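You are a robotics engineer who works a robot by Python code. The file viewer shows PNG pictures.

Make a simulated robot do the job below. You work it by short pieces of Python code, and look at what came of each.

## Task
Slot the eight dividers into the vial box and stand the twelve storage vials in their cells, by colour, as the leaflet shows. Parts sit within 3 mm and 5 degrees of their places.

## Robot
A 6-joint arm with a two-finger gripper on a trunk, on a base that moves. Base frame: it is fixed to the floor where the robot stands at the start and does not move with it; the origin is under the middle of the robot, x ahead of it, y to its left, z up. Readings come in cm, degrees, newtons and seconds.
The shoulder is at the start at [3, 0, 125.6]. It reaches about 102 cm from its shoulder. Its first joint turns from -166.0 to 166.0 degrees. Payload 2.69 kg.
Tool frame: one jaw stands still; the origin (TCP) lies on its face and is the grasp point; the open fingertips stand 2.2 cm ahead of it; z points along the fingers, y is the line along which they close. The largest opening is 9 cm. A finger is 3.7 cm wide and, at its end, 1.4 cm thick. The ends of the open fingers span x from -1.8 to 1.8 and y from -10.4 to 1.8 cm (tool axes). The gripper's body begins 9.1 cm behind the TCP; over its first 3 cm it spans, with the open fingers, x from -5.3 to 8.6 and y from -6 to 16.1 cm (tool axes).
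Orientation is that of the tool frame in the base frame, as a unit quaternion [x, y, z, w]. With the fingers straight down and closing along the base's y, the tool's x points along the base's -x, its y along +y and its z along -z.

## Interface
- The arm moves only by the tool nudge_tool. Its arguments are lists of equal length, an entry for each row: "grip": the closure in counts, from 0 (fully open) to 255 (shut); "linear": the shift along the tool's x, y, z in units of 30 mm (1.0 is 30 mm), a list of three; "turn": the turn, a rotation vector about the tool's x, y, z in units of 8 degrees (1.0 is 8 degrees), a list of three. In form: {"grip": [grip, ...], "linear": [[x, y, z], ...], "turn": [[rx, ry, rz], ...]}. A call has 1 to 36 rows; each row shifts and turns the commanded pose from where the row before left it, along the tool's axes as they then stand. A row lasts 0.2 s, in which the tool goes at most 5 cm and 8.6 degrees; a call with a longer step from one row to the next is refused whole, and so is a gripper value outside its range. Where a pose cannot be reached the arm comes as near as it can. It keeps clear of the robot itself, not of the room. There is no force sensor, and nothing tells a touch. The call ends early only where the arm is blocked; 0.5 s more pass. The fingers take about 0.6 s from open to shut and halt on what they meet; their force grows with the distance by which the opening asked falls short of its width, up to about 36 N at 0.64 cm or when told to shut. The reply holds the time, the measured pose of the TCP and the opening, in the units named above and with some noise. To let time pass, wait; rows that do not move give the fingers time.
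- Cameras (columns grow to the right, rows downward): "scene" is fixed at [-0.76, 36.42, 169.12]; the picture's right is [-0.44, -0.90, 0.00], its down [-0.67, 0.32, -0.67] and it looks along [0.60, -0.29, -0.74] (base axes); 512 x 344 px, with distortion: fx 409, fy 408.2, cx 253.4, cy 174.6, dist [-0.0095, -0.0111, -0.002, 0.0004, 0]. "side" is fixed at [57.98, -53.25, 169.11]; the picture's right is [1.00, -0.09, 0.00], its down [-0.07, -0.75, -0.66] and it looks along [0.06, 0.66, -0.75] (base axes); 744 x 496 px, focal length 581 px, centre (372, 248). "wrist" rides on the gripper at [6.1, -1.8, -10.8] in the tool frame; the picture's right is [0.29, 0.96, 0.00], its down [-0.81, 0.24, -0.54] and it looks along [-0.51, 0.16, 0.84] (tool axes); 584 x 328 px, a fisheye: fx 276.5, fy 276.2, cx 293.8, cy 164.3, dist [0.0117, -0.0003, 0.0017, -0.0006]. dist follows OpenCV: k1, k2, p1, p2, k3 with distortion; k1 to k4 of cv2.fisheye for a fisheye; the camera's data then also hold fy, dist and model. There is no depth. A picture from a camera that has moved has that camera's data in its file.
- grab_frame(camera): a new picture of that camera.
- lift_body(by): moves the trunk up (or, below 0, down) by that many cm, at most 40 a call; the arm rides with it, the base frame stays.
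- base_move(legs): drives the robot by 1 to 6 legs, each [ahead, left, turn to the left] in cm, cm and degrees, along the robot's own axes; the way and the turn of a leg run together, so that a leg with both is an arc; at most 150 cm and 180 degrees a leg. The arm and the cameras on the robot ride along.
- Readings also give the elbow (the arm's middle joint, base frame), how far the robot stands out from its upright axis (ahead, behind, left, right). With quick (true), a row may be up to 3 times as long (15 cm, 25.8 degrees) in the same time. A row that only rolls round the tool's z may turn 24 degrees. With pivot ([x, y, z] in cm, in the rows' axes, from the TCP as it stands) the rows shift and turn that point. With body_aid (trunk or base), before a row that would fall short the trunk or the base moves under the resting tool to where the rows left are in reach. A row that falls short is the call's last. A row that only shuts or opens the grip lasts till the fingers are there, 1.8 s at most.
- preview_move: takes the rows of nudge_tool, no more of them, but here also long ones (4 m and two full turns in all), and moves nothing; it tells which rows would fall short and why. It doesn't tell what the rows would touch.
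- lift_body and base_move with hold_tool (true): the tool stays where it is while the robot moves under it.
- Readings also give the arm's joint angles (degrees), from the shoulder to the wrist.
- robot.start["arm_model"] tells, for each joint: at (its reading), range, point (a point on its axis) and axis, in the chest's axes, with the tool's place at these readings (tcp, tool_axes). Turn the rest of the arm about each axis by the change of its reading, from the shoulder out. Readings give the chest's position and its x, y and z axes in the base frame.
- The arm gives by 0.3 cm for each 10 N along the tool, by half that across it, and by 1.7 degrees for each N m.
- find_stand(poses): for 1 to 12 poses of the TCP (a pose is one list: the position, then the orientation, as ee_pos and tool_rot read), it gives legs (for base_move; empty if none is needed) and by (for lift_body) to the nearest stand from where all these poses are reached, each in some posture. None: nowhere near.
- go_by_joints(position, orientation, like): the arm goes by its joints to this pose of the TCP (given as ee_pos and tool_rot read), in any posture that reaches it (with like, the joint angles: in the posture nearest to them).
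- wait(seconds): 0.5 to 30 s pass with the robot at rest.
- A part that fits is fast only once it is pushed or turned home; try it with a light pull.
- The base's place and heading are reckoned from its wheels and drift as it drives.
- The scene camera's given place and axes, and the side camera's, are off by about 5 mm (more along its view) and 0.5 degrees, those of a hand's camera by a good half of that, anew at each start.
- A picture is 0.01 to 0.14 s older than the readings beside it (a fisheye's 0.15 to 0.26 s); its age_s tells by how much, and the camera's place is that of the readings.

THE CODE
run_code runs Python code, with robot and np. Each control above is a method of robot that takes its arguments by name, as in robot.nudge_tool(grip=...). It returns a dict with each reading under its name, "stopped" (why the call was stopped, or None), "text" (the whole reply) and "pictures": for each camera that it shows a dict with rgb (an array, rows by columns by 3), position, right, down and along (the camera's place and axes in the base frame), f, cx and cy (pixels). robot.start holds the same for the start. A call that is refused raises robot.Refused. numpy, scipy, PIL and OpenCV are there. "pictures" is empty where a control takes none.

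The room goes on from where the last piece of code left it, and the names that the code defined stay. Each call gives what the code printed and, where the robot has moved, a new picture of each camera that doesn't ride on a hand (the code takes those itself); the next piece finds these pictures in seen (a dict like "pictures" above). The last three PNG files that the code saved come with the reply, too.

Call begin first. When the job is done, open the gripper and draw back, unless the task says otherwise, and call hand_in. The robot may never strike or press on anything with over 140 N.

Request:
begin()

```text
The code runs in /workdir/runs/start0.
clock: 0.0
ee_pos: [45.14, -28.21, 118.4]
tool_rot: [-0.001, 1.0, 0.0, -0.002]
width: 8.99
joint angles: [33.8, 21.0, 0.0, 106.7, 0.0, 52.3, -33.8]
elbow: [18.45, -10.01, 162.17]
trunk travel left (down, up): [-32.5, 21.5]
robot x, y, heading: [0.03, 0.47, 0.2]
stands out: [52.0, 27.0, 27.0, 38.9]
chest position: [0.23, -0.06, 125.57]
chest axes: [[1.0, 0.0, -0.0024], [0.0, 1.0, 0.0014], [0.0024, -0.0014, 1.0]]
at 0 s; pictures: scene, side
```

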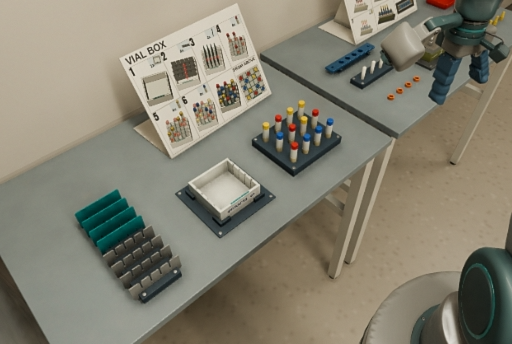

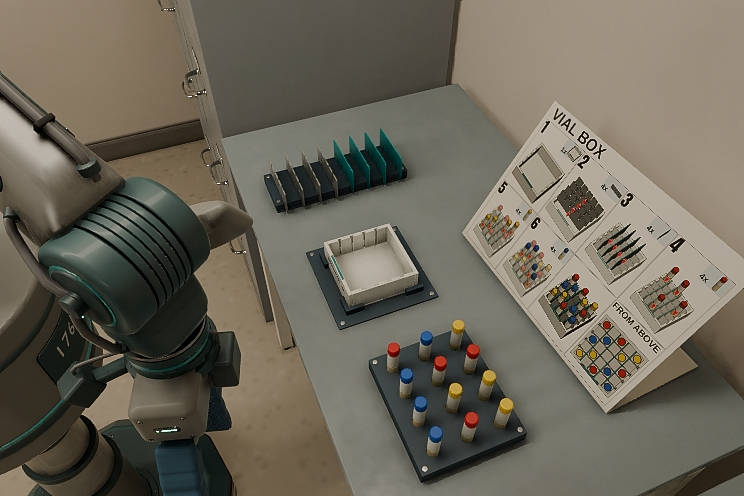

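```python
import cv2, json
from PIL import Image
s=robot.start
print(s.keys())
for k,v in s.items():
    if k not in('pictures',): print(k, v)
for c,p in s['pictures'].items():
    print(c,{k:v for k,v in p.items() if k!='rgb'})
def save(name,rgb,scale=1,box=None):
    im=Image.fromarray(np.asarray(rgb).astype(np.uint8))
    if box: im=im.crop(box)
    if scale!=1: im=im.resize((int(im.width*scale),int(im.height*scale)),Image.BICUBIC)
    im.save(name)
w=robot.grab_frame(camera='wrist')
print({k:v for k,v in w['pictures']['wrist'].items() if k!='rgb'})
save('w.png',w['pictures']['wrist']['rgb'],2)
save('side.png',s['pictures']['side']['rgb'],4,(450,90,744,420))
save('scene.png',s['pictures']['scene']['rgb'],4,(50,0,370,320))
```

```text
dict_keys(['stopped', 'text', 'clock', 'ee_pos', 'tool_rot', 'width', 'joint angles', 'elbow', 'trunk travel left (down, up)', 'robot x, y, heading', 'stands out', 'chest position', 'chest axes', 'pictures', 'arm_model'])
stopped None
text clock: 0.0
ee_pos: [45.14, -28.21, 118.4]
tool_rot: [-0.001, 1.0, 0.0, -0.002]
width: 8.99
joint angles: [33.8, 21.0, 0.0, 106.7, 0.0, 52.3, -33.8]
elbow: [18.45, -10.01, 162.17]
trunk travel left (down, up): [-32.5, 21.5]
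robot x, y, heading: [0.03, 0.47, 0.2]
stands out: [52.0, 27.0, 27.0, 38.9]
chest position: [0.23, -0.06, 125.57]
chest axes: [[1.0, 0.0, -0.0024], [0.0, 1.0, 0.0014], [0.0024, -0.0014, 1.0]]
clock 0.0
ee_pos [45.14, -28.21, 118.4]
tool_rot [-0.001, 1.0, 0.0, -0.002]
width 8.99
joint angles [33.8, 21.0, 0.0, 106.7, 0.0, 52.3, -33.8]
elbow [18.45, -10.01, 162.17]
trunk travel left (down, up) [-32.5, 21.5]
robot x, y, heading [0.03, 0.47, 0.2]
stands out [52.0, 27.0, 27.0, 38.9]
chest position [0.23, -0.06, 125.57]
chest axes [[1.0, 0.0, -0.0024], [0.0, 1.0, 0.0014], [0.0024, -0.0014, 1.0]]
arm_model {'at': [33.8, 20.99, 0.0, 106.65, 0.03, 52.27, -33.81], 'range': [[-164.0, 164.0], [-84.0, 118.0], [0.0, 0.0], [2.0, 147.0], [-164.0, 164.0], [-115.0, 115.0], [-172.0, 172.0]], 'point': [[2.74, 0.15, -17.24], [2.7, 0.17, 0.07], [6.29, -2.24, 11.45], [17.76, -9.92, 36.57], [27.66, -16.54, 32.42], [44.44, -27.78, 16.92], [44.47, -27.79, 9.92]], 'axis': [[0.0024, -0.0014, -1.0], [0.5563, 0.831, 0.0002], [0.0, 0.0, 0.0], [0.5563, 0.831, 0.0002], [0.6594, -0.4413, -0.6086], [0.5565, 0.8309, 0.0006], [0.0038, -0.0019, -1.0]], 'slides': [False, False, False, False, False, False, False], 'tcp': [44.54, -27.82, -6.87], 'tool_axes': [[-1.0, 0.0, -0.0038], [0.0, 1.0, -0.0019], [0.0038, -0.0019, -1.0]]}
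scene {'position': array([ -0.76,  36.42, 169.12]), 'right': array([-0.4363, -0.8998,  0.    ]), 'down': array([-0.6671,  0.3235, -0.671 ]), 'along': array([ 0.6038, -0.2928, -0.7414]), 'f': 409.0, 'cx': 253.4, 'cy': 174.6, 'fy': 408.2, 'dist': array([-0.0095, -0.0111, -0.002 ,  0.0004,  0.    ]), 'model': 'radial', 'age_s': 0.078}
wrist {'position': array([ 38.98, -29.92, 129.14]), 'right': array([-0.2878,  0.9577, -0.    ]), 'down': array([0.8082, 0.2429, 0.5365]), 'along': array([ 0.5139,  0.1543, -0.8439]), 'f': 276.5, 'cx': 293.8, 'cy': 164.3, 'fy': 276.2, 'dist': array([ 0.0117, -0.0003,  0.0017, -0.0006]), 'model': 'fisheye', 'age_s': 0.255}
side {'position': array([ 57.98, -53.25, 169.11]), 'right': array([ 0.9959, -0.0901,  0.    ]), 'down': array([-0.0674, -0.7452, -0.6635]), 'along': array([ 0.0598,  0.6608, -0.7482]), 'f': 580.9, 'cx': 372.0, 'cy': 248.0, 'age_s': 0.107}
{'position': array([ 38.98, -29.92, 129.14]), 'right': array([-0.2878,  0.9577, -0.    ]), 'down': array([0.8082, 0.2429, 0.5365]), 'along': array([ 0.5139,  0.1543, -0.8439]), 'f': 276.5, 'cx': 293.8, 'cy': 164.3, 'fy': 276.2, 'dist': array([ 0.0117, -0.0003,  0.0017, -0.0006]), 'model': 'fisheye', 'age_s': 0.255}
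at 0 s; pictures: w.png, side.png, scene.png
```

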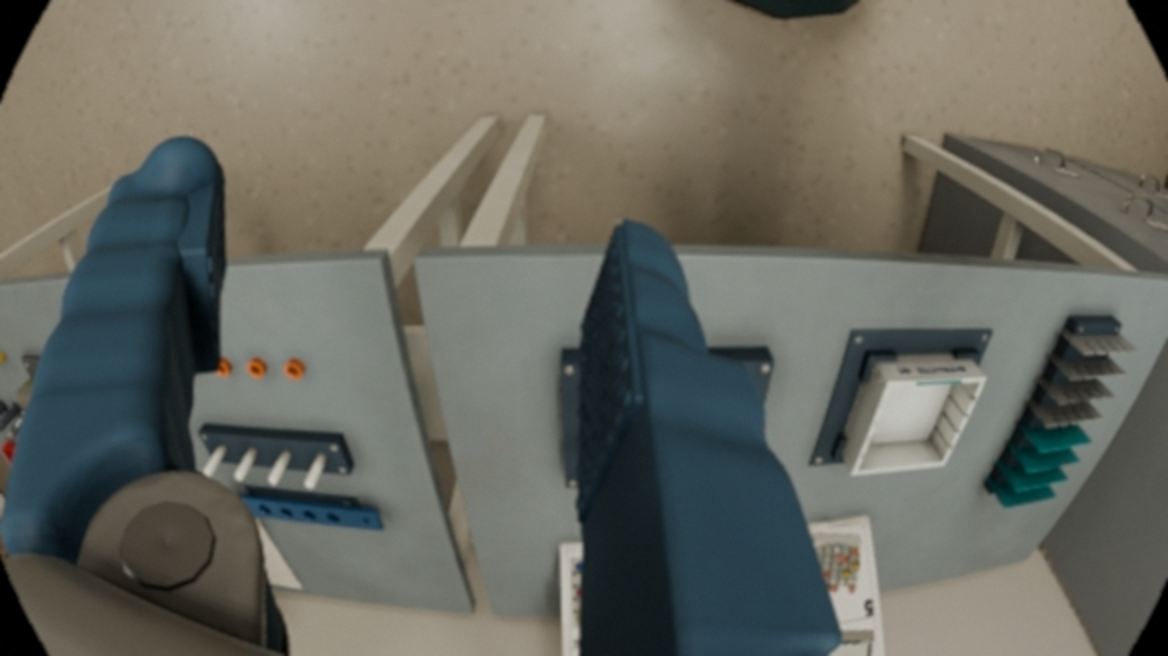

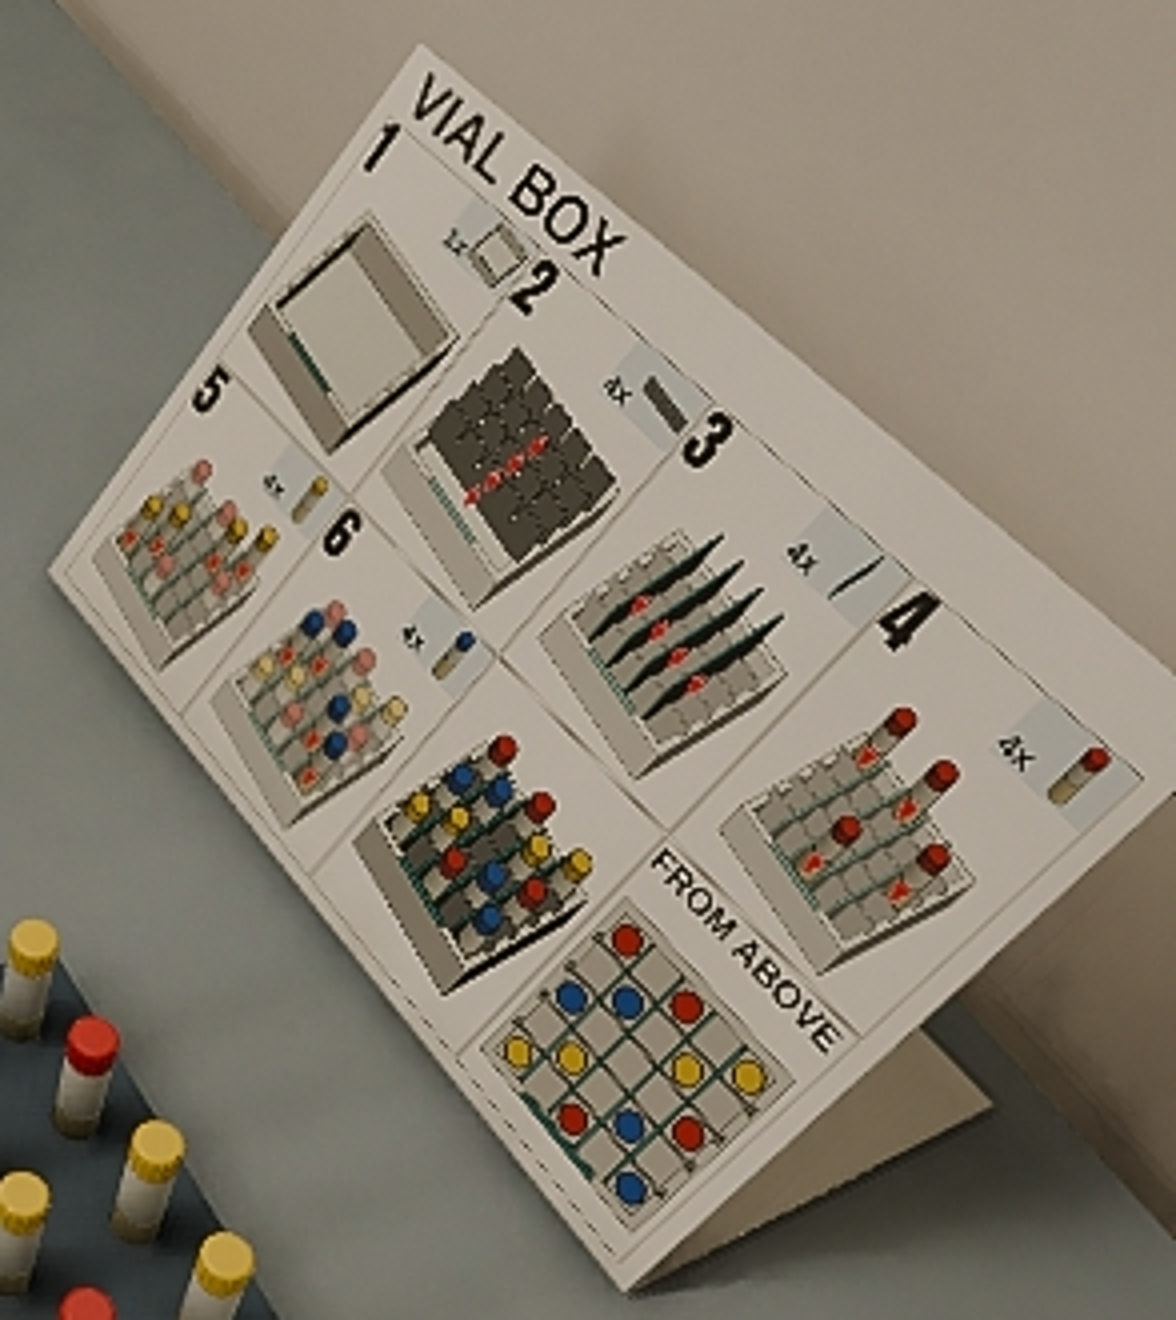

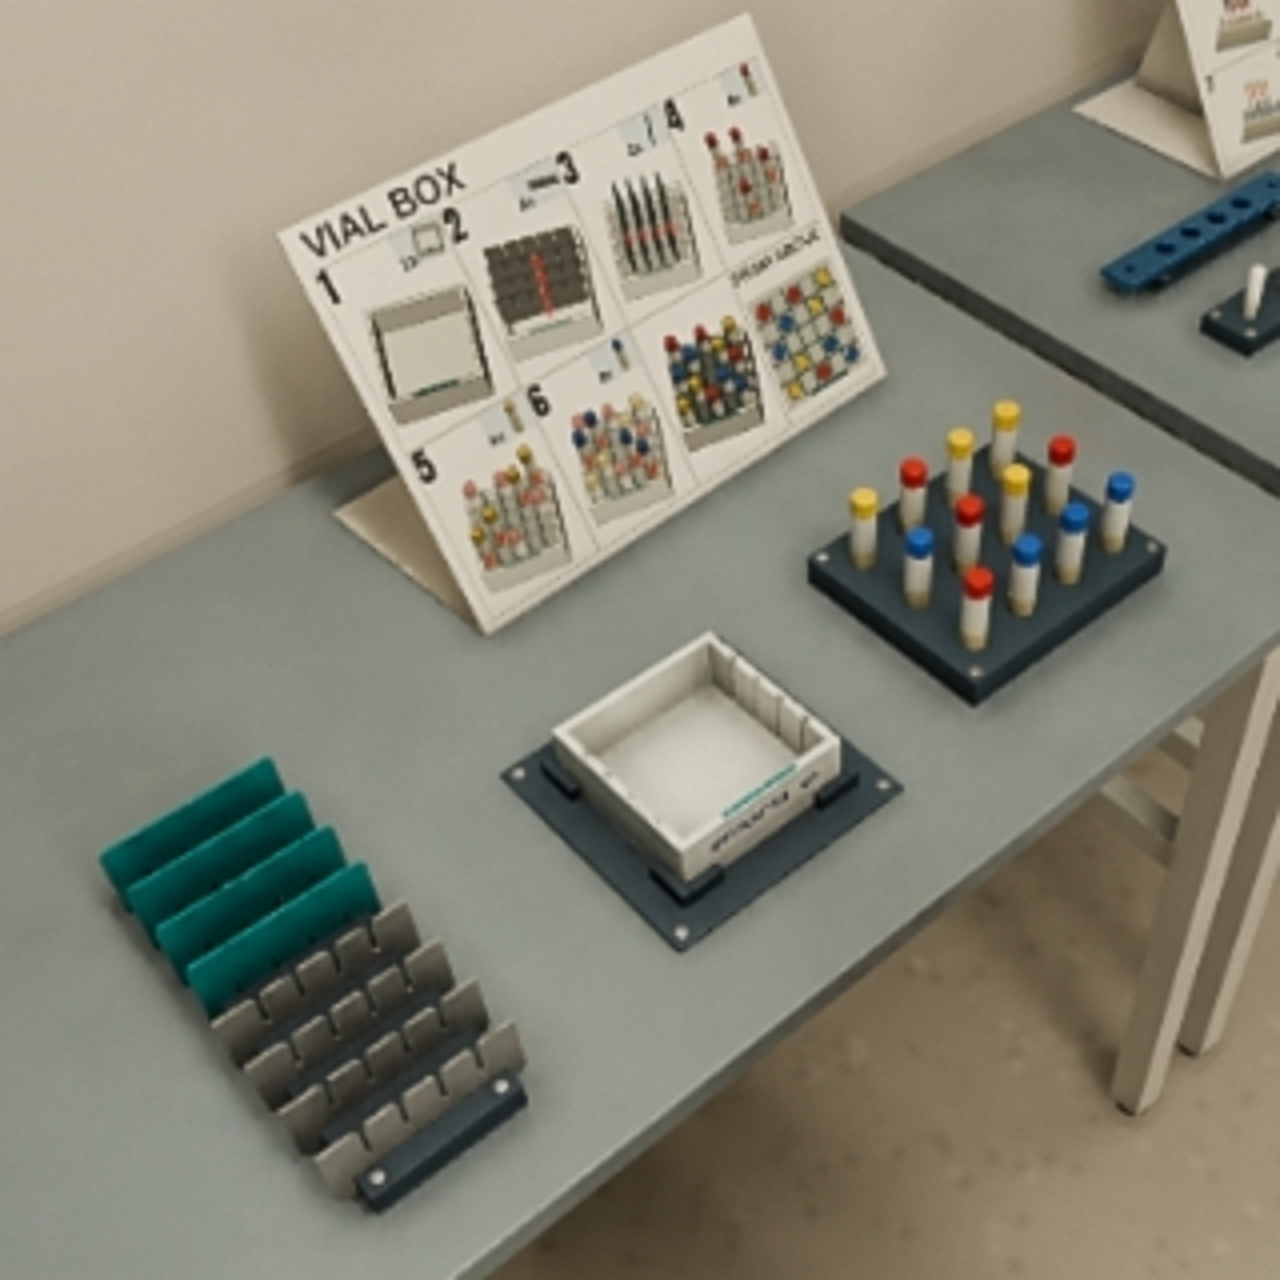

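```python
from scipy.spatial.transform import Rotation as Rot
def ray(p,u,v):
    f=p['f']; fy=p.get('fy',f); K=np.array([[f,0,p['cx']],[0,fy,p['cy']],[0,0,1.]])
    pt=np.array([[[u,v]]],float)
    m=p.get('model',None)
    if m=='fisheye': x,y=cv2.fisheye.undistortPoints(pt,K,np.array(p['dist'],float))[0,0]
    elif m=='radial': x,y=cv2.undistortPoints(pt,K,np.array(p['dist'],float))[0,0]
    else: x,y=(u-p['cx'])/f,(v-p['cy'])/fy
    d=x*np.array(p['right'])+y*np.array(p['down'])+np.array(p['along'])
    return np.array(p['position'],float),d/np.linalg.norm(d)
def proj(p,P):
    P=np.atleast_2d(np.array(P,float))
    R=np.array([p['right'],p['down'],p['along']])
    c=(P-np.array(p['position']))@R.T
    f=p['f']; fy=p.get('fy',f); K=np.array([[f,0,p['cx']],[0,fy,p['cy']],[0,0,1.]])
    m=p.get('model',None)
    if m=='fisheye':
        r=np.hypot(c[:,0],c[:,1]); th=np.arctan2(r,c[:,2]); k=p['dist']
        td=th*(1+k[0]*th**2+k[1]*th**4+k[2]*th**6+k[3]*th**8)
        s=td/np.maximum(r,1e-9)
        return np.stack([f*c[:,0]*s+p['cx'],fy*c[:,1]*s+p['cy']],1)
    d=np.array(p['dist'],float) if m=='radial' else np.zeros(5)
    return cv2.projectPoints(c,np.zeros(3),np.zeros(3),K,d)[0][:,0]
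def tri(obs):
    A=np.zeros((3,3));b=np.zeros(3);rs=[]
    for p,u,v in obs:
        o,d=ray(p,u,v);M=np.eye(3)-np.outer(d,d);A+=M;b+=M@o;rs.append((o,M))
    X=np.linalg.solve(A,b)
    return X,[float(np.linalg.norm(M@(X-o))) for o,M in rs]
def onz(p,u,v,z):
    o,d=ray(p,u,v);return o+d*(z-o[2])/d[2]
S0=s['pictures']['scene'];D0=s['pictures']['side']
def sc(u,v): return (S0,50+(u+.5)/4-.5,(v+.5)/4-.5)
pairs={'plate near-left screw':(sc(682,933),(D0,312,254)),
'plate near-right':(sc(883,785),(D0,342,323)),
'plate far-left':(sc(518,774),(D0,398,230)),
'box near-left':(sc(685,853),(D0,324,243)),
'box near-right':(sc(839,738),(D0,348,294)),
'box far-right':(sc(710,633),(D0,418,273)),
'box far-left':(sc(553,738),(D0,388,224)),
'vialrack near-left':(sc(976,671),(D0,375,362)),
'vialrack near-right':(sc(1154,547),(D0,424,469)),
'red near left':(sc(979,577),(D0,393,347)),
'yellow far right':(sc(1006,410),(D0,506,404)),
'blue near right':(sc(1121,482),(D0,435,432)),
'yellow far left':(sc(863,498),(D0,458,325)),
'drack near right':(sc(502,1086),(D0,279,207)),
'drack near left':(sc(377,1177),(D0,268,177)),
}
for k,o in pairs.items():
    X,e=tri(o);print(k,X.round(2),np.round(e,2))
save('side.png',D0['rgb'],5,(250,110,460,340))
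```

```text
plate near-left screw [53.12 19.32 86.31] [0.08 0.08]
plate near-right [57.91  3.1  86.51] [0.05 0.05]
plate far-left [69.92 24.19 85.93] [0.29 0.29]
box near-left [55.55 17.87 90.69] [0.15 0.15]
box near-right [59.24  5.69 91.12] [0.05 0.05]
box far-right [71.57  9.25 90.9 ] [0.1 0.1]
box far-left [67.72 21.81 90.49] [0.11 0.11]
vialrack near-left [62.6  -6.24 88.61] [0.15 0.15]
vialrack near-right [ 67.66 -23.78  88.81] [0.26 0.26]
red near left [65.17 -7.46 94.62] [0.12 0.12]
yellow far right [ 79.68 -18.    94.68] [0.12 0.12]
blue near right [ 69.22 -21.12  94.66] [0.16 0.16]
yellow far left [75.65 -4.29 94.45] [0.04 0.04]
drack near right [47.13 32.28 87.02] [0.36 0.36]
drack near left [44.61 40.19 87.99] [0.05 0.05]
at 0 s; pictures: side.png
```

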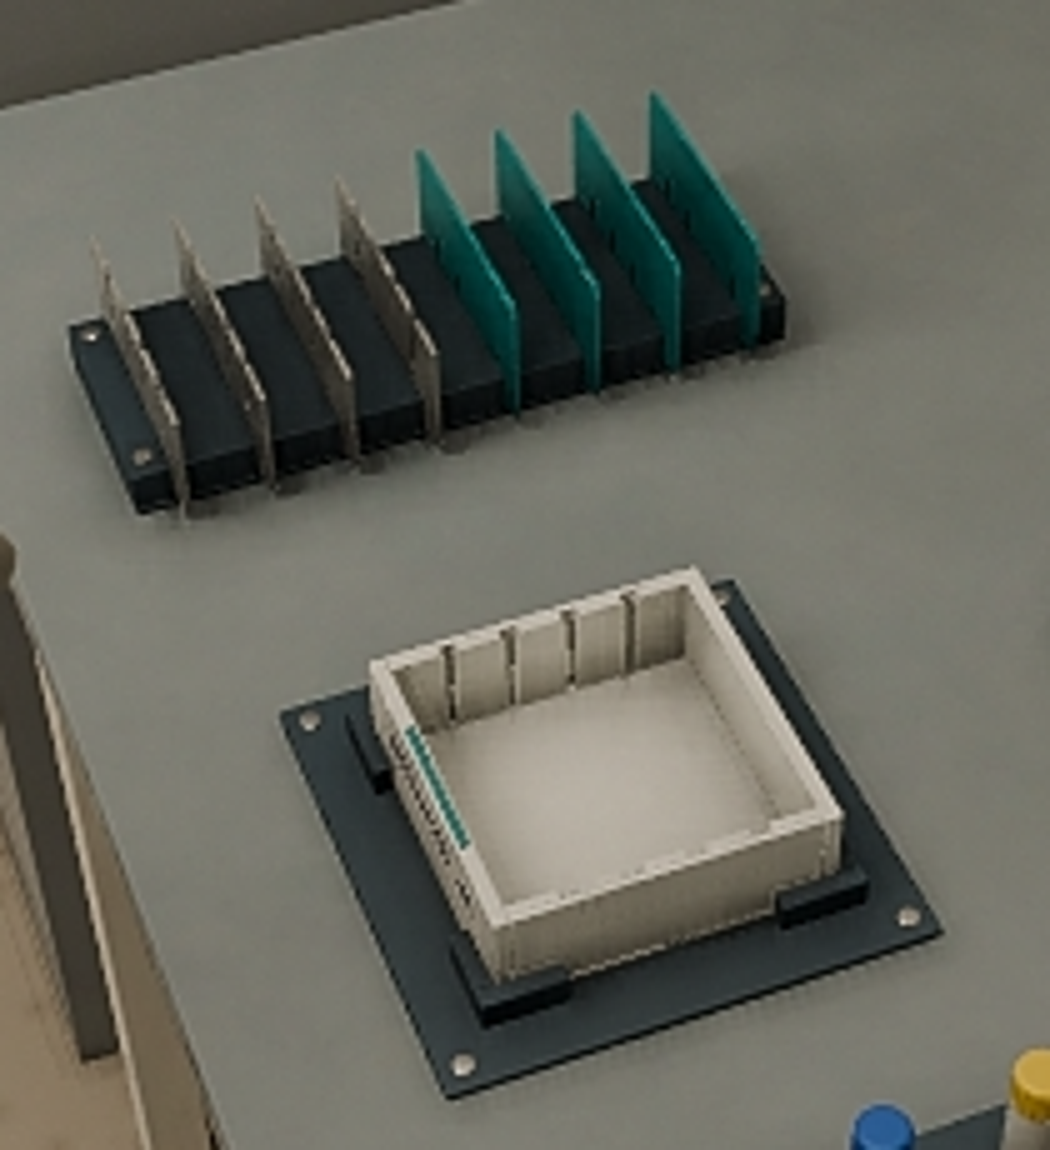

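```python
print(onz(S0,390,141,86),onz(S0,115,343,86),onz(D0,224,138,86),onz(D0,352,494,86))
# leaflet corners
def sd(u,v): return (D0,450+(u+.5)/4-.5,90+(v+.5)/4-.5)
for k,o in {'TL':(sc(277,233),sd(420,44)),'BL':(sc(487,632),sd(48,572)),'BR':(sc(886,375),sd(626,1294))}.items():
    print(k,tri(o))
src=np.float32([[450+420/4,90+44/4],[450+48/4,90+572/4],[450+626/4,90+1294/4],[770,263]])
# use plane geometry for rectification
TL=tri((sc(277,233),sd(420,44)))[0];BL=tri((sc(487,632),sd(48,572)))[0];BR=tri((sc(886,375),sd(626,1294)))[0]
TR=TL+BR-BL
q=proj(D0,[TL,TR,BR,BL]).astype(np.float32)
W=1400;H=int(W*np.linalg.norm(TL-BL)/np.linalg.norm(BR-BL))
Hm=cv2.getPerspectiveTransform(q,np.float32([[0,0],[W,0],[W,H],[0,H]]))
save('leaf.png',cv2.warpPerspective(D0['rgb'],Hm,(W,H),flags=cv2.INTER_CUBIC))
r=robot.base_move(legs=[[12,0,0]])
print(r['text'])
```

```text
[ 61.34700202 -38.67776517  86.        ] [37.95595939 48.47007377 86.        ] [33.79433149 56.8676973  86.        ] [ 57.73525347 -25.12155133  86.        ]
TL (array([ 96.19035318,  27.22945468, 112.32120282]), [0.016191241314026706, 0.016191241314011194])
BL (array([82.24918374, 21.90764594, 86.73984651]), [0.004586685290898148, 0.004586685290909962])
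BR (array([ 96.60200557, -17.15376611,  86.84936068]), [0.2000767239160377, 0.20007672391602677])
clock: 1.8
ee_pos: [56.48, -28.29, 118.35]
tool_rot: [-0.001, 1.0, 0.001, -0.002]
width: 8.99
joint angles: [33.8, 21.0, 0.0, 106.6, 0.0, 52.4, -33.8]
elbow: [29.41, -10.06, 162.21]
trunk travel left (down, up): [-32.5, 21.5]
robot x, y, heading: [11.1, -0.25, 0.0]
stands out: [51.9, 27.0, 27.0, 38.8]
chest position: [11.65, -0.17, 125.58]
chest axes: [[1.0, -0.0003, -0.0022], [0.0003, 1.0, 0.0013], [0.0022, -0.0013, 1.0]]
at 2 s; pictures: scene, side, leaf.png
```

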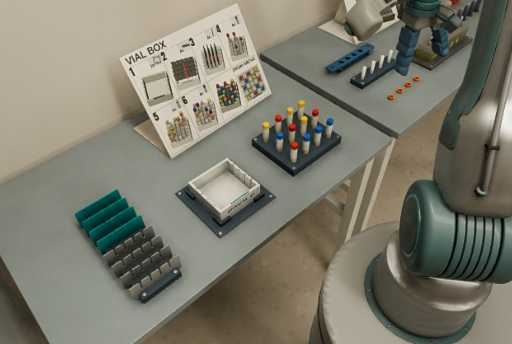

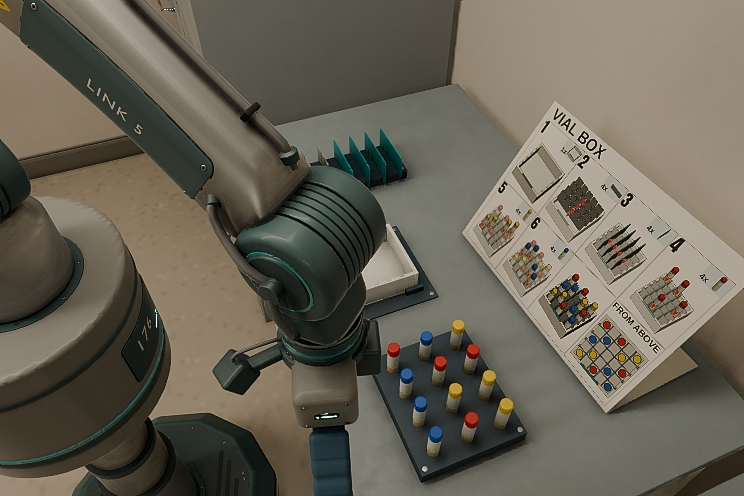

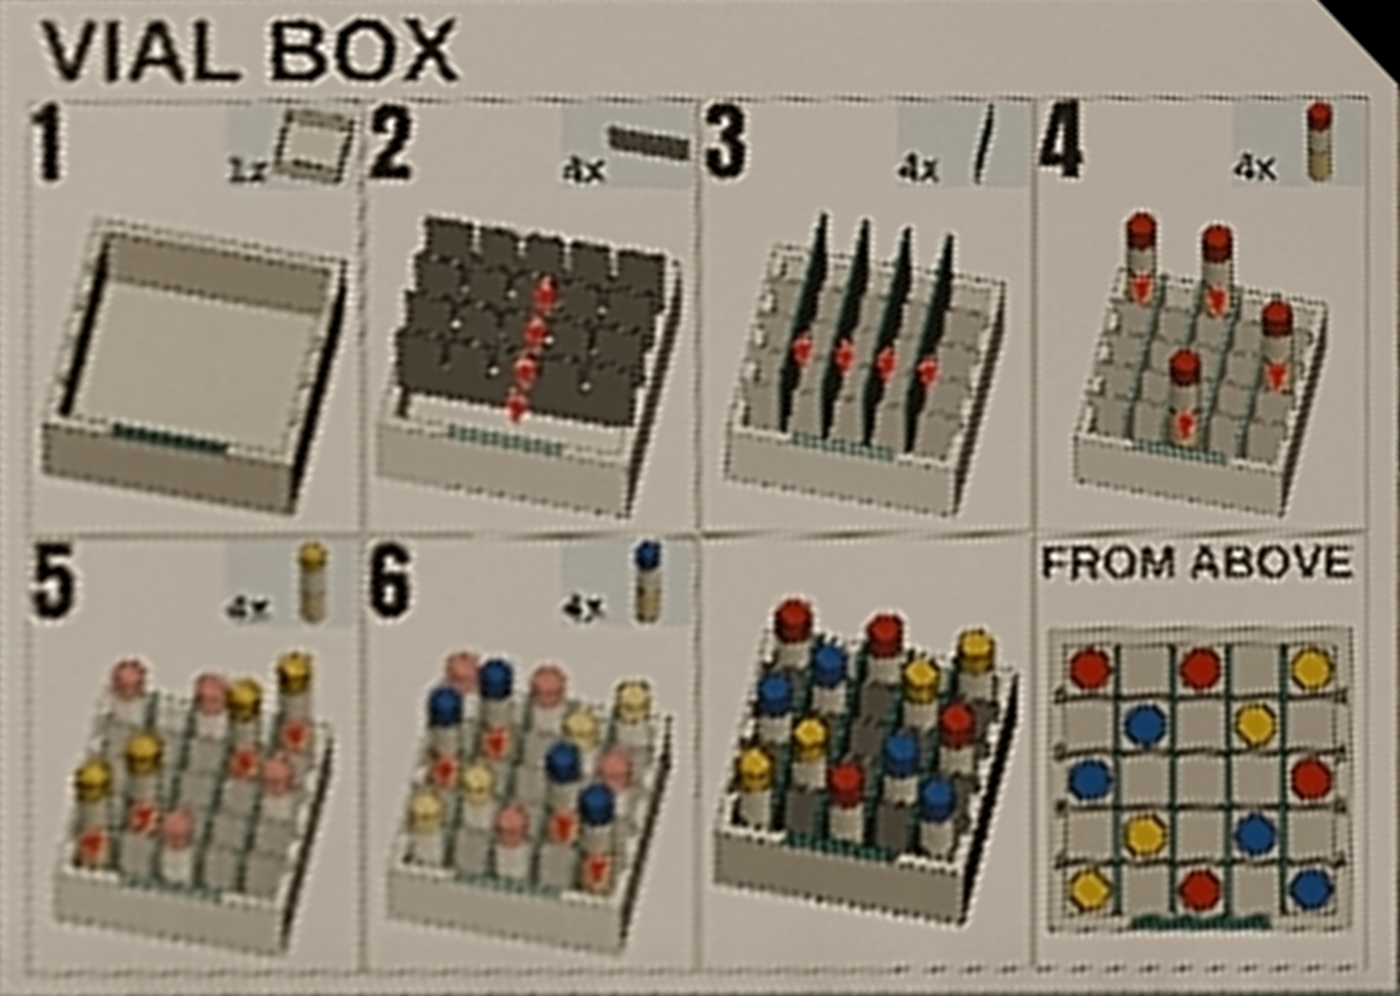

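```python
from scipy.spatial.transform import Slerp
class St: pass
G=St(); G.grip=0; G.last=r
def meas(r=None):
    r=r or G.last
    return np.array(r['ee_pos'],float),Rot.from_quat(r['tool_rot'])
G.p,G.R=meas(r)
def rows_to(p0,R0,p1,R1,step=2.5,astep=6.0,n=None):
    d=np.linalg.norm(p1-p0); rv=(R0.inv()*R1).as_rotvec(); a=np.degrees(np.linalg.norm(rv))
    if n is None: n=max(1,int(np.ceil(max(d/step,a/astep)-1e-6)))
    L=[];T=[];R=R0
    for i in range(n):
        L.append((R.inv().apply((p1-p0)/n)/3.0).tolist()); T.append((np.degrees(rv/n)/8).tolist())
        R=R*Rot.from_rotvec(rv/n)
    return L,T
def send(L,T,g=None):
    g=[G.grip]*len(L) if g is None else g
    for i in range(0,len(L),36):
        r=robot.nudge_tool(grip=g[i:i+36],linear=L[i:i+36],turn=T[i:i+36]); G.last=r
        if r['stopped']: print('STOPPED',r['stopped']); return r
    return r
def goto(p,R=None,step=2.5,astep=6.0,n=None,v=False):
    p=np.array(p,float); R=G.R if R is None else R
    L,T=rows_to(G.p,G.R,p,R,step,astep,n)
    r=send(L,T); G.p,G.R=p,R
    if r['stopped']: raise RuntimeError(r['text'])
    if v: rep()
    return r
def rep():
    pm,Rm=meas()
    print('cmd',G.p.round(2),'err',(pm-G.p).round(2),'rot err',np.degrees((Rm*G.R.inv()).as_rotvec()).round(2),'w',G.last['width'],'q',G.last['joint angles'])
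def Rdown(yaw): # yaw=0: tool x to -X, tool y to +Y
    return Rot.from_euler('z',yaw,degrees=True)*Rot.from_quat([0,1,0,0])
def grab(c='wrist'):
    r=robot.grab_frame(camera=c); p=r['pictures'][c]
    if 'ee_pos' in r: G.last=r; p['ee']=np.array(r['ee_pos']); p['q']=np.array(r['tool_rot']); p['w']=r['width']
    return p
L,T=rows_to(G.p,G.R,np.array([55,5,115.]),Rdown(17))
print(robot.preview_move(grip=[0]*len(L),linear=L,turn=T)['text'])
r=goto([55,5,115],Rdown(17),v=True)
print(r['text'])
w=grab(); print(w.keys()); save('w.png',w['rgb'],2)
for i in range(4):
    r=robot.wait(seconds=0.5); print(r['ee_pos'],r['tool_rot'],r['width'])
```

```text
every row is in reach
cmd [ 55.   5. 115.] err [-0.03  0.11  0.26] rot err [-0.11 -0.02  0.02] w 8.99 q [-7.4, 12.6, 0.0, 125.5, -0.1, 41.8, -9.5]
clock: 5.7
ee_pos: [54.97, 5.11, 115.26]
tool_rot: [-0.148, 0.989, -0.001, 0.0]
width: 8.99
joint angles: [-7.4, 12.6, 0.0, 125.5, -0.1, 41.8, -9.5]
elbow: [26.95, 1.7, 164.54]
joints allow a turn about the tool's z of: [180.0, -160.0]
trunk travel left (down, up): [-32.5, 21.5]
robot x, y, heading: [11.1, -0.25, 0.0]
stands out: [49.0, 27.0, 27.0, 27.0]
chest position: [11.62, 0.03, 125.62]
chest axes: [[1.0, -0.0003, -0.0022], [0.0003, 1.0, -0.0002], [0.0022, 0.0002, 1.0]]
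dict_keys(['position', 'right', 'down', 'along', 'f', 'cx', 'cy', 'fy', 'dist', 'model', 'age_s', 'rgb'])
[54.99, 5.11, 115.29] [-0.148, 0.989, -0.001, 0.0] 8.99
[54.99, 5.12, 115.28] [-0.148, 0.989, -0.001, 0.0] 8.99
[54.99, 5.12, 115.28] [-0.148, 0.989, -0.001, 0.0] 8.99
[54.99, 5.12, 115.28] [-0.148, 0.989, -0.001, 0.0] 8.99
at 8 s; pictures: scene, side, w.png
```

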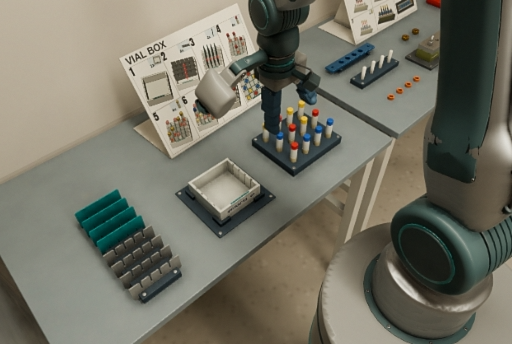

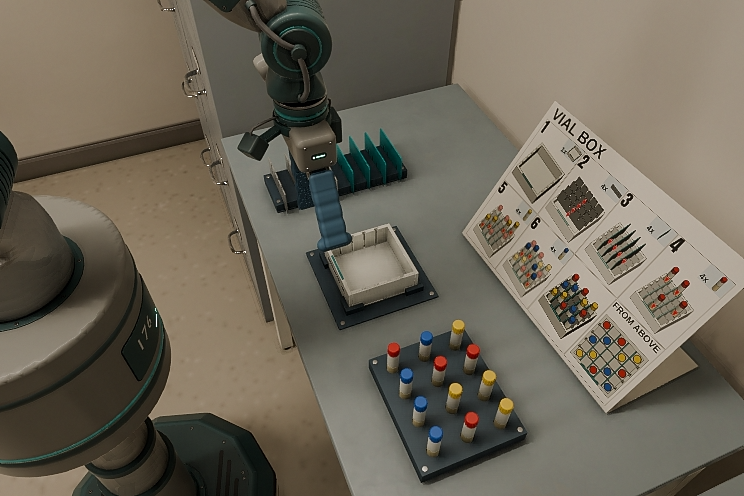

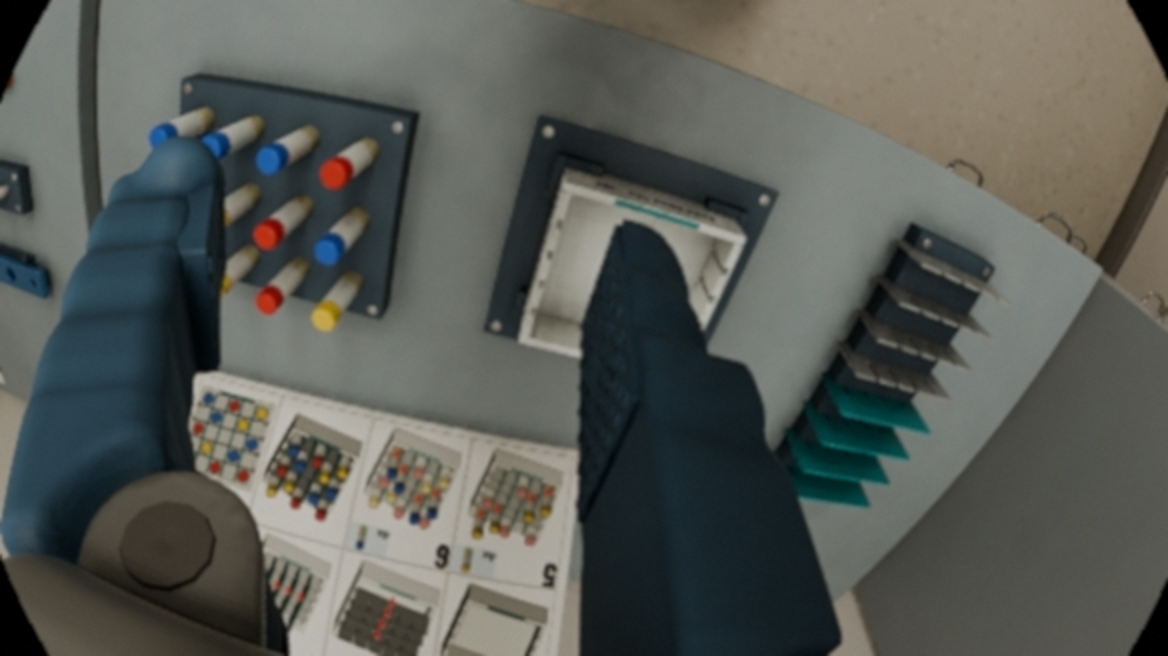

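```python
def grab(c='wrist'):
    r=robot.grab_frame(camera=c); p=dict(r['pictures'][c]); 
    p['ee'],p['R']=meas(); p['w']=G.last['width']
    return p
def sync():
    G.last=robot.wait(seconds=0.5); G.p,G.R=meas()
sync()
Rt=Rot.from_matrix(np.array([D0['along'],D0['right'],D0['down']]).T)
pt=D0['position']+45*D0['along']+3*D0['down']
print(pt)
goto([57,0,125])
L,T=rows_to(G.p,G.R,pt,Rt)
pv=robot.preview_move(grip=[0]*len(L),linear=L,turn=T);print(pv['text'])
```

```text
[ 60.4688 -25.7496 133.4505]
every row is in reach
at 10 s; pictures: scene, side
```

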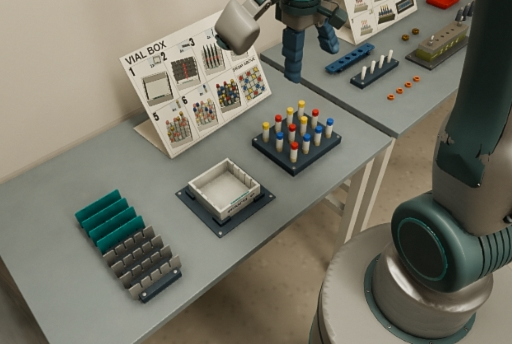

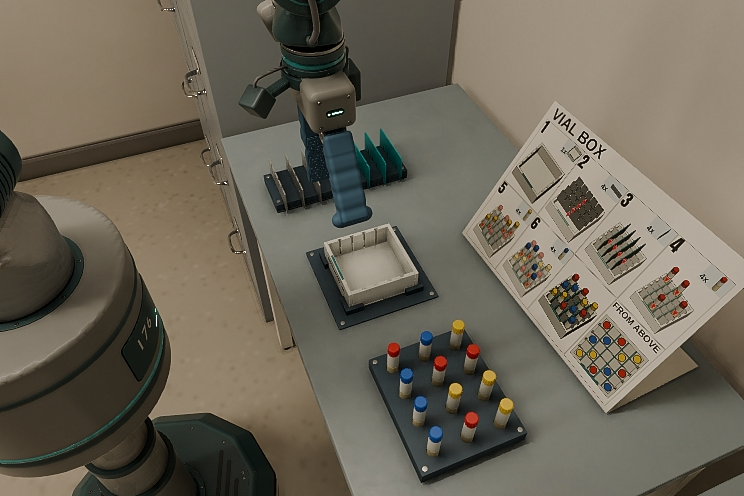

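```python
def setgrip(g,extra=0):
    G.grip=int(round(g))
    return send([[0,0,0]]*(1+extra),[[0,0,0]]*(1+extra))
goto(pt,Rt,v=True)
prof={}
for g in [0,100,160,190,210,230,255]:
    r=setgrip(g,2); p=grab('side'); pw=grab('wrist'); prof[g]=(p,pw); print(g,r['width'])
def toolgrid(p,scale,box):
    im=Image.fromarray(p['rgb']).crop(box); im=im.resize((im.width*scale,im.height*scale),Image.BICUBIC); a=np.array(im)
    for y in range(-12,6):
        for z in range(-10,5):
            u,v=proj(p,p['ee']+p['R'].apply([0,y,z]))[0]
            cv2.circle(a,(int((u-box[0]+.5)*scale),int((v-box[1]+.5)*scale)),3 if (y==0 and z==0) else 1,(255,255,0) if y==0 or z==0 else (255,0,0),-1)
    return a
box=(230,150,450,340)
ims=[toolgrid(prof[g][0],3,box) for g in [0,160,210,255]]
save('g.png',np.vstack([np.hstack(ims[:2]),np.hstack(ims[2:])]))
save('gw.png',np.vstack([np.hstack([prof[0][1]['rgb'],prof[160][1]['rgb']]),np.hstack([prof[210][1]['rgb'],prof[255][1]['rgb']])]))
```

```text
cmd [ 60.47 -25.75 133.45] err [ 0.01  0.13 -0.07] rot err [ 0.31 -0.   -0.34] w 8.99 q [9.3, 13.7, 0.0, 105.4, -53.2, 68.3, 110.5]
0 8.99
100 5.47
160 3.42
190 2.25
210 1.6
230 0.79
255 0.0
at 23 s; pictures: scene, side, g.png, gw.png
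```

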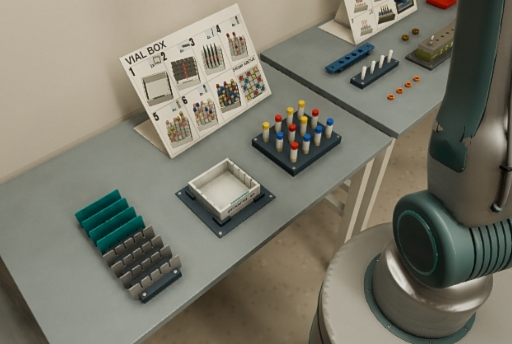

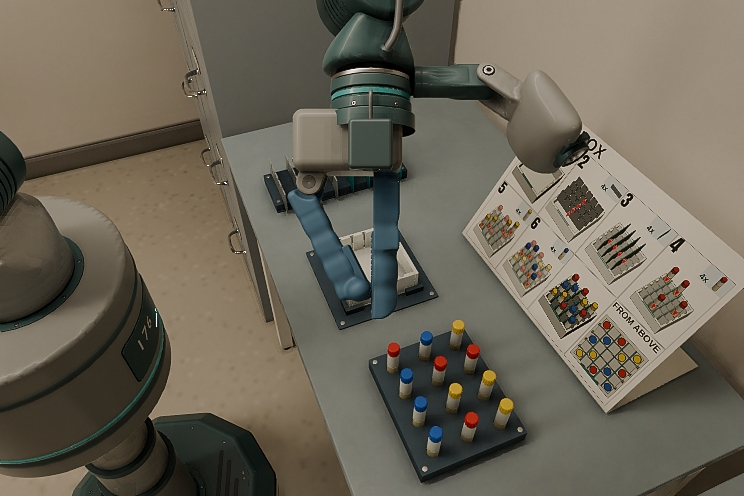

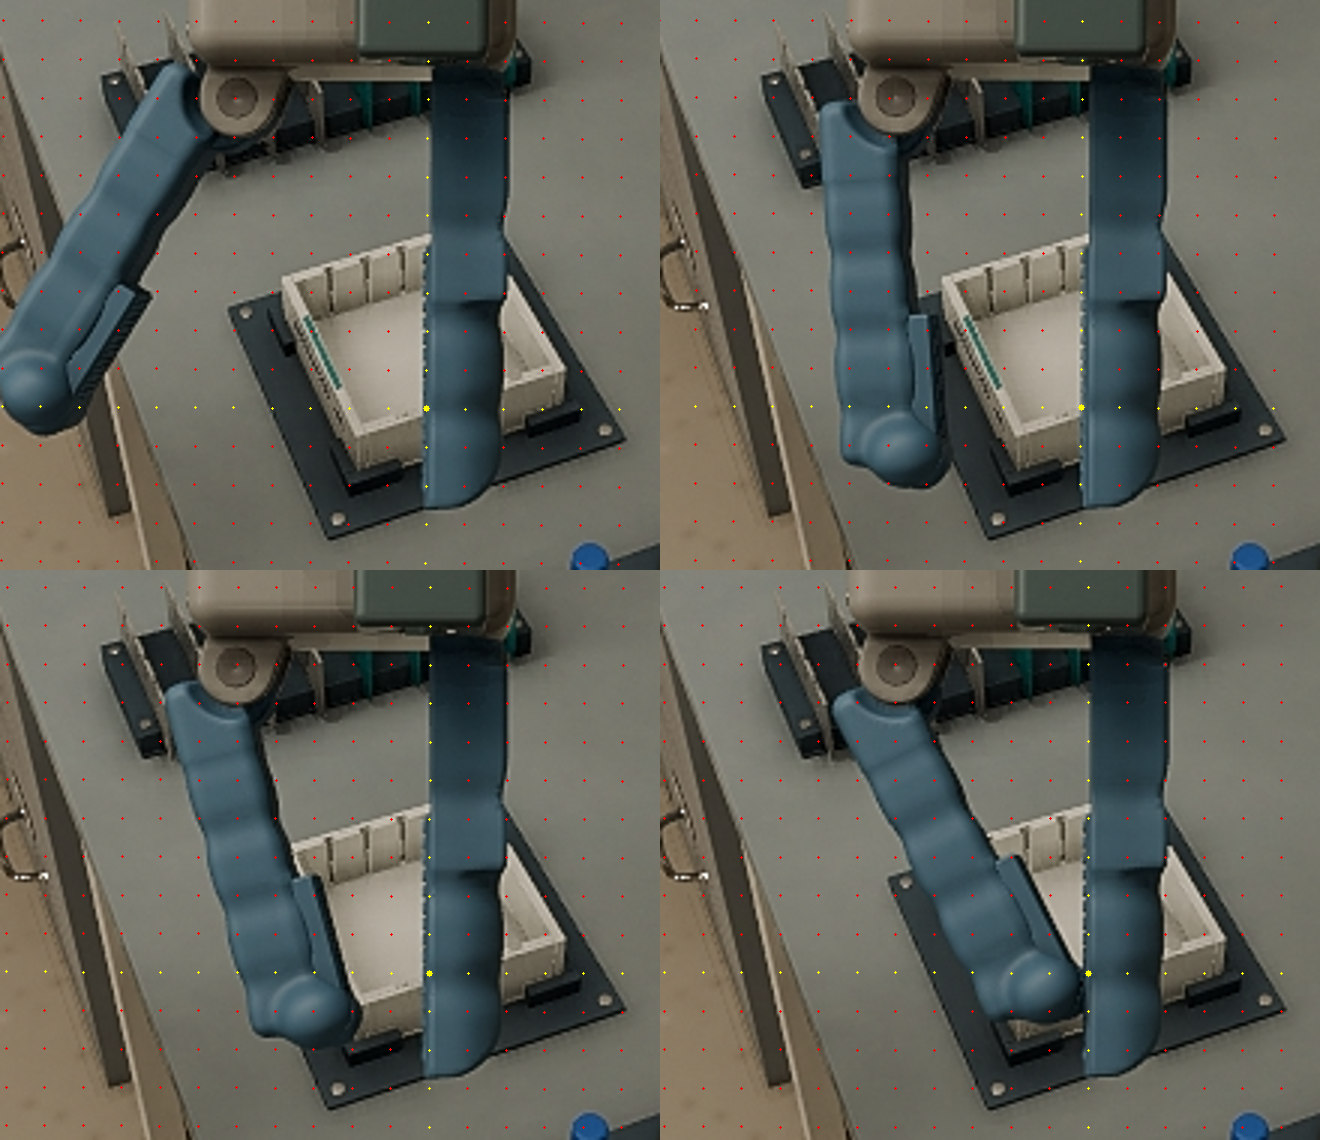

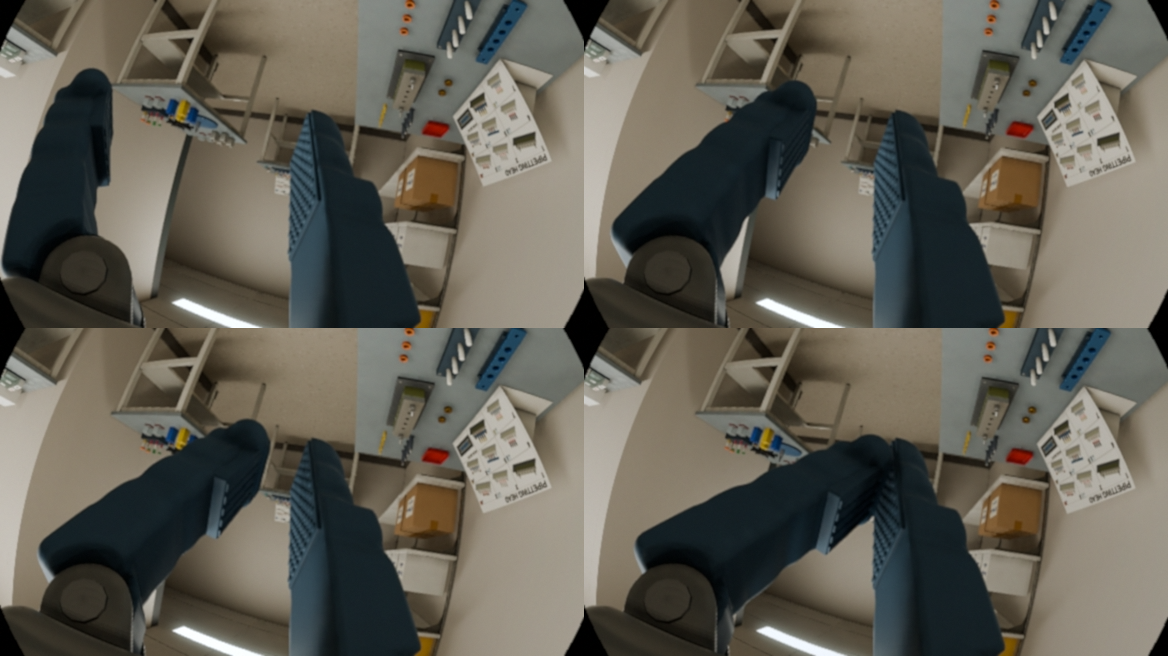

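```python
setgrip(0)
TH=17.0
U=np.array([np.cos(np.radians(TH)),np.sin(np.radians(TH)),0]);V=np.array([-U[1],U[0],0]);Z=np.array([0,0,1.])
BC=np.array([63.5,13.6,0])
goto([57,0,122],Rdown(17))
views=[]
def shot(tag,wait=True):
    if wait: G.last=robot.wait(seconds=0.5)
    p=grab('wrist'); p['tag']=tag; views.append(p); return p
def sheet(name,ps,cols=2,scale=1):
    ims=[p['rgb'] if isinstance(p,dict) else p for p in ps]
    while len(ims)%cols: ims.append(np.zeros_like(ims[0]))
    save(name,np.vstack([np.hstack(ims[i:i+cols]) for i in range(0,len(ims),cols)]),scale)
def camdir(pos,yaw,tilt=0):
    # tool pose so that the wrist camera is at pos; tilt about tool y (positive: camera looks more straight down)
    R=Rdown(yaw)*Rot.from_euler('y',tilt,degrees=True)
    return np.array(pos)-R.apply([6.1,-1.8,-10.8]),R
def aimat(target,dist,yaw,tilt=0,px=(240,90)):
    R=Rdown(yaw)*Rot.from_euler('y',tilt,degrees=True)
    pc={'position':[6.1,-1.8,-10.8],'right':[0.288,0.958,0],'down':[-0.81,0.244,-0.535],'along':[-0.512,0.154,0.845],'f':276.5,'fy':276.2,'cx':293.8,'cy':164.3,'dist':[0.0117,-0.0003,0.0017,-0.0006],'model':'fisheye'}
    o,d=ray(pc,*px)
    return np.array(target)-R.apply(o+d*dist),R
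n0=len(views)
for yaw,tilt,dist in [(17,0,30),(17,0,22),(-28,0,26),(-73,0,28),(-73,0,22),(62,0,26),(107,0,28),(107,0,22)]:
    p,R=aimat(BC+[0,0,89],dist,yaw,tilt)
    assert p[2]>98
    goto([G.p[0],G.p[1],max(G.p[2],p[2])]) if p[2]>G.p[2]+1 else None
    goto(p,R,v=True); shot('box')
sheet('a.png',views[n0:n0+4]);sheet('b.png',views[n0+4:])
```

```text
cmd [ 58.58  17.16 106.4 ] err [-0.    0.38 -0.31] rot err [ 0.11  0.02 -0.2 ] w 8.93 q [-21.7, 29.2, 0.0, 117.2, 0.2, 33.4, 4.8]
cmd [61.31 17.15 98.88] err [ 0.18  0.21 -0.15] rot err [ 0.11  0.02 -0.2 ] w 8.93 q [-20.3, 40.1, 0.0, 112.5, 0.3, 27.2, 3.2]
cmd [ 63.5   18.63 102.64] err [0.05 0.2  0.04] rot err [-0.11 -0.44 -0.49] w 8.93 q [-21.2, 37.4, 0.0, 108.4, -0.4, 33.7, 49.9]
cmd [ 67.06  17.84 104.52] err [0.07 0.08 0.04] rot err [ 0.25 -0.04 -0.33] w 8.93 q [-18.8, 38.5, 0.0, 102.1, 0.3, 39.1, 92.0]
cmd [67.05 15.79 98.88] err [-0.01  0.02 -0.1 ] rot err [ 0.28 -0.2  -0.17] w 8.93 q [-16.7, 43.7, 0.0, 103.6, 0.4, 32.3, 89.5]
cmd [ 58.47  13.6  102.64] err [ 0.14  0.09 -0.09] rot err [ 0.16 -0.04 -0.25] w 8.93 q [-17.3, 32.3, 0.0, 120.2, 0.1, 27.1, -44.6]
cmd [ 59.94   9.36 104.52] err [-0.16  0.36 -0.18] rot err [ 0.21 -0.3  -0.33] w 8.93 q [-12.0, 30.1, 0.0, 119.8, 0.2, 29.6, -94.7]
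cmd [59.95 11.41 98.88] err [ 0.12  0.31 -0.06] rot err [ 0.02 -0.16 -0.33] w 8.93 q [-14.5, 37.4, 0.0, 118.4, -0.1, 23.8, -92.1]
at 55 s; pictures: scene, side, a.png, b.png
```

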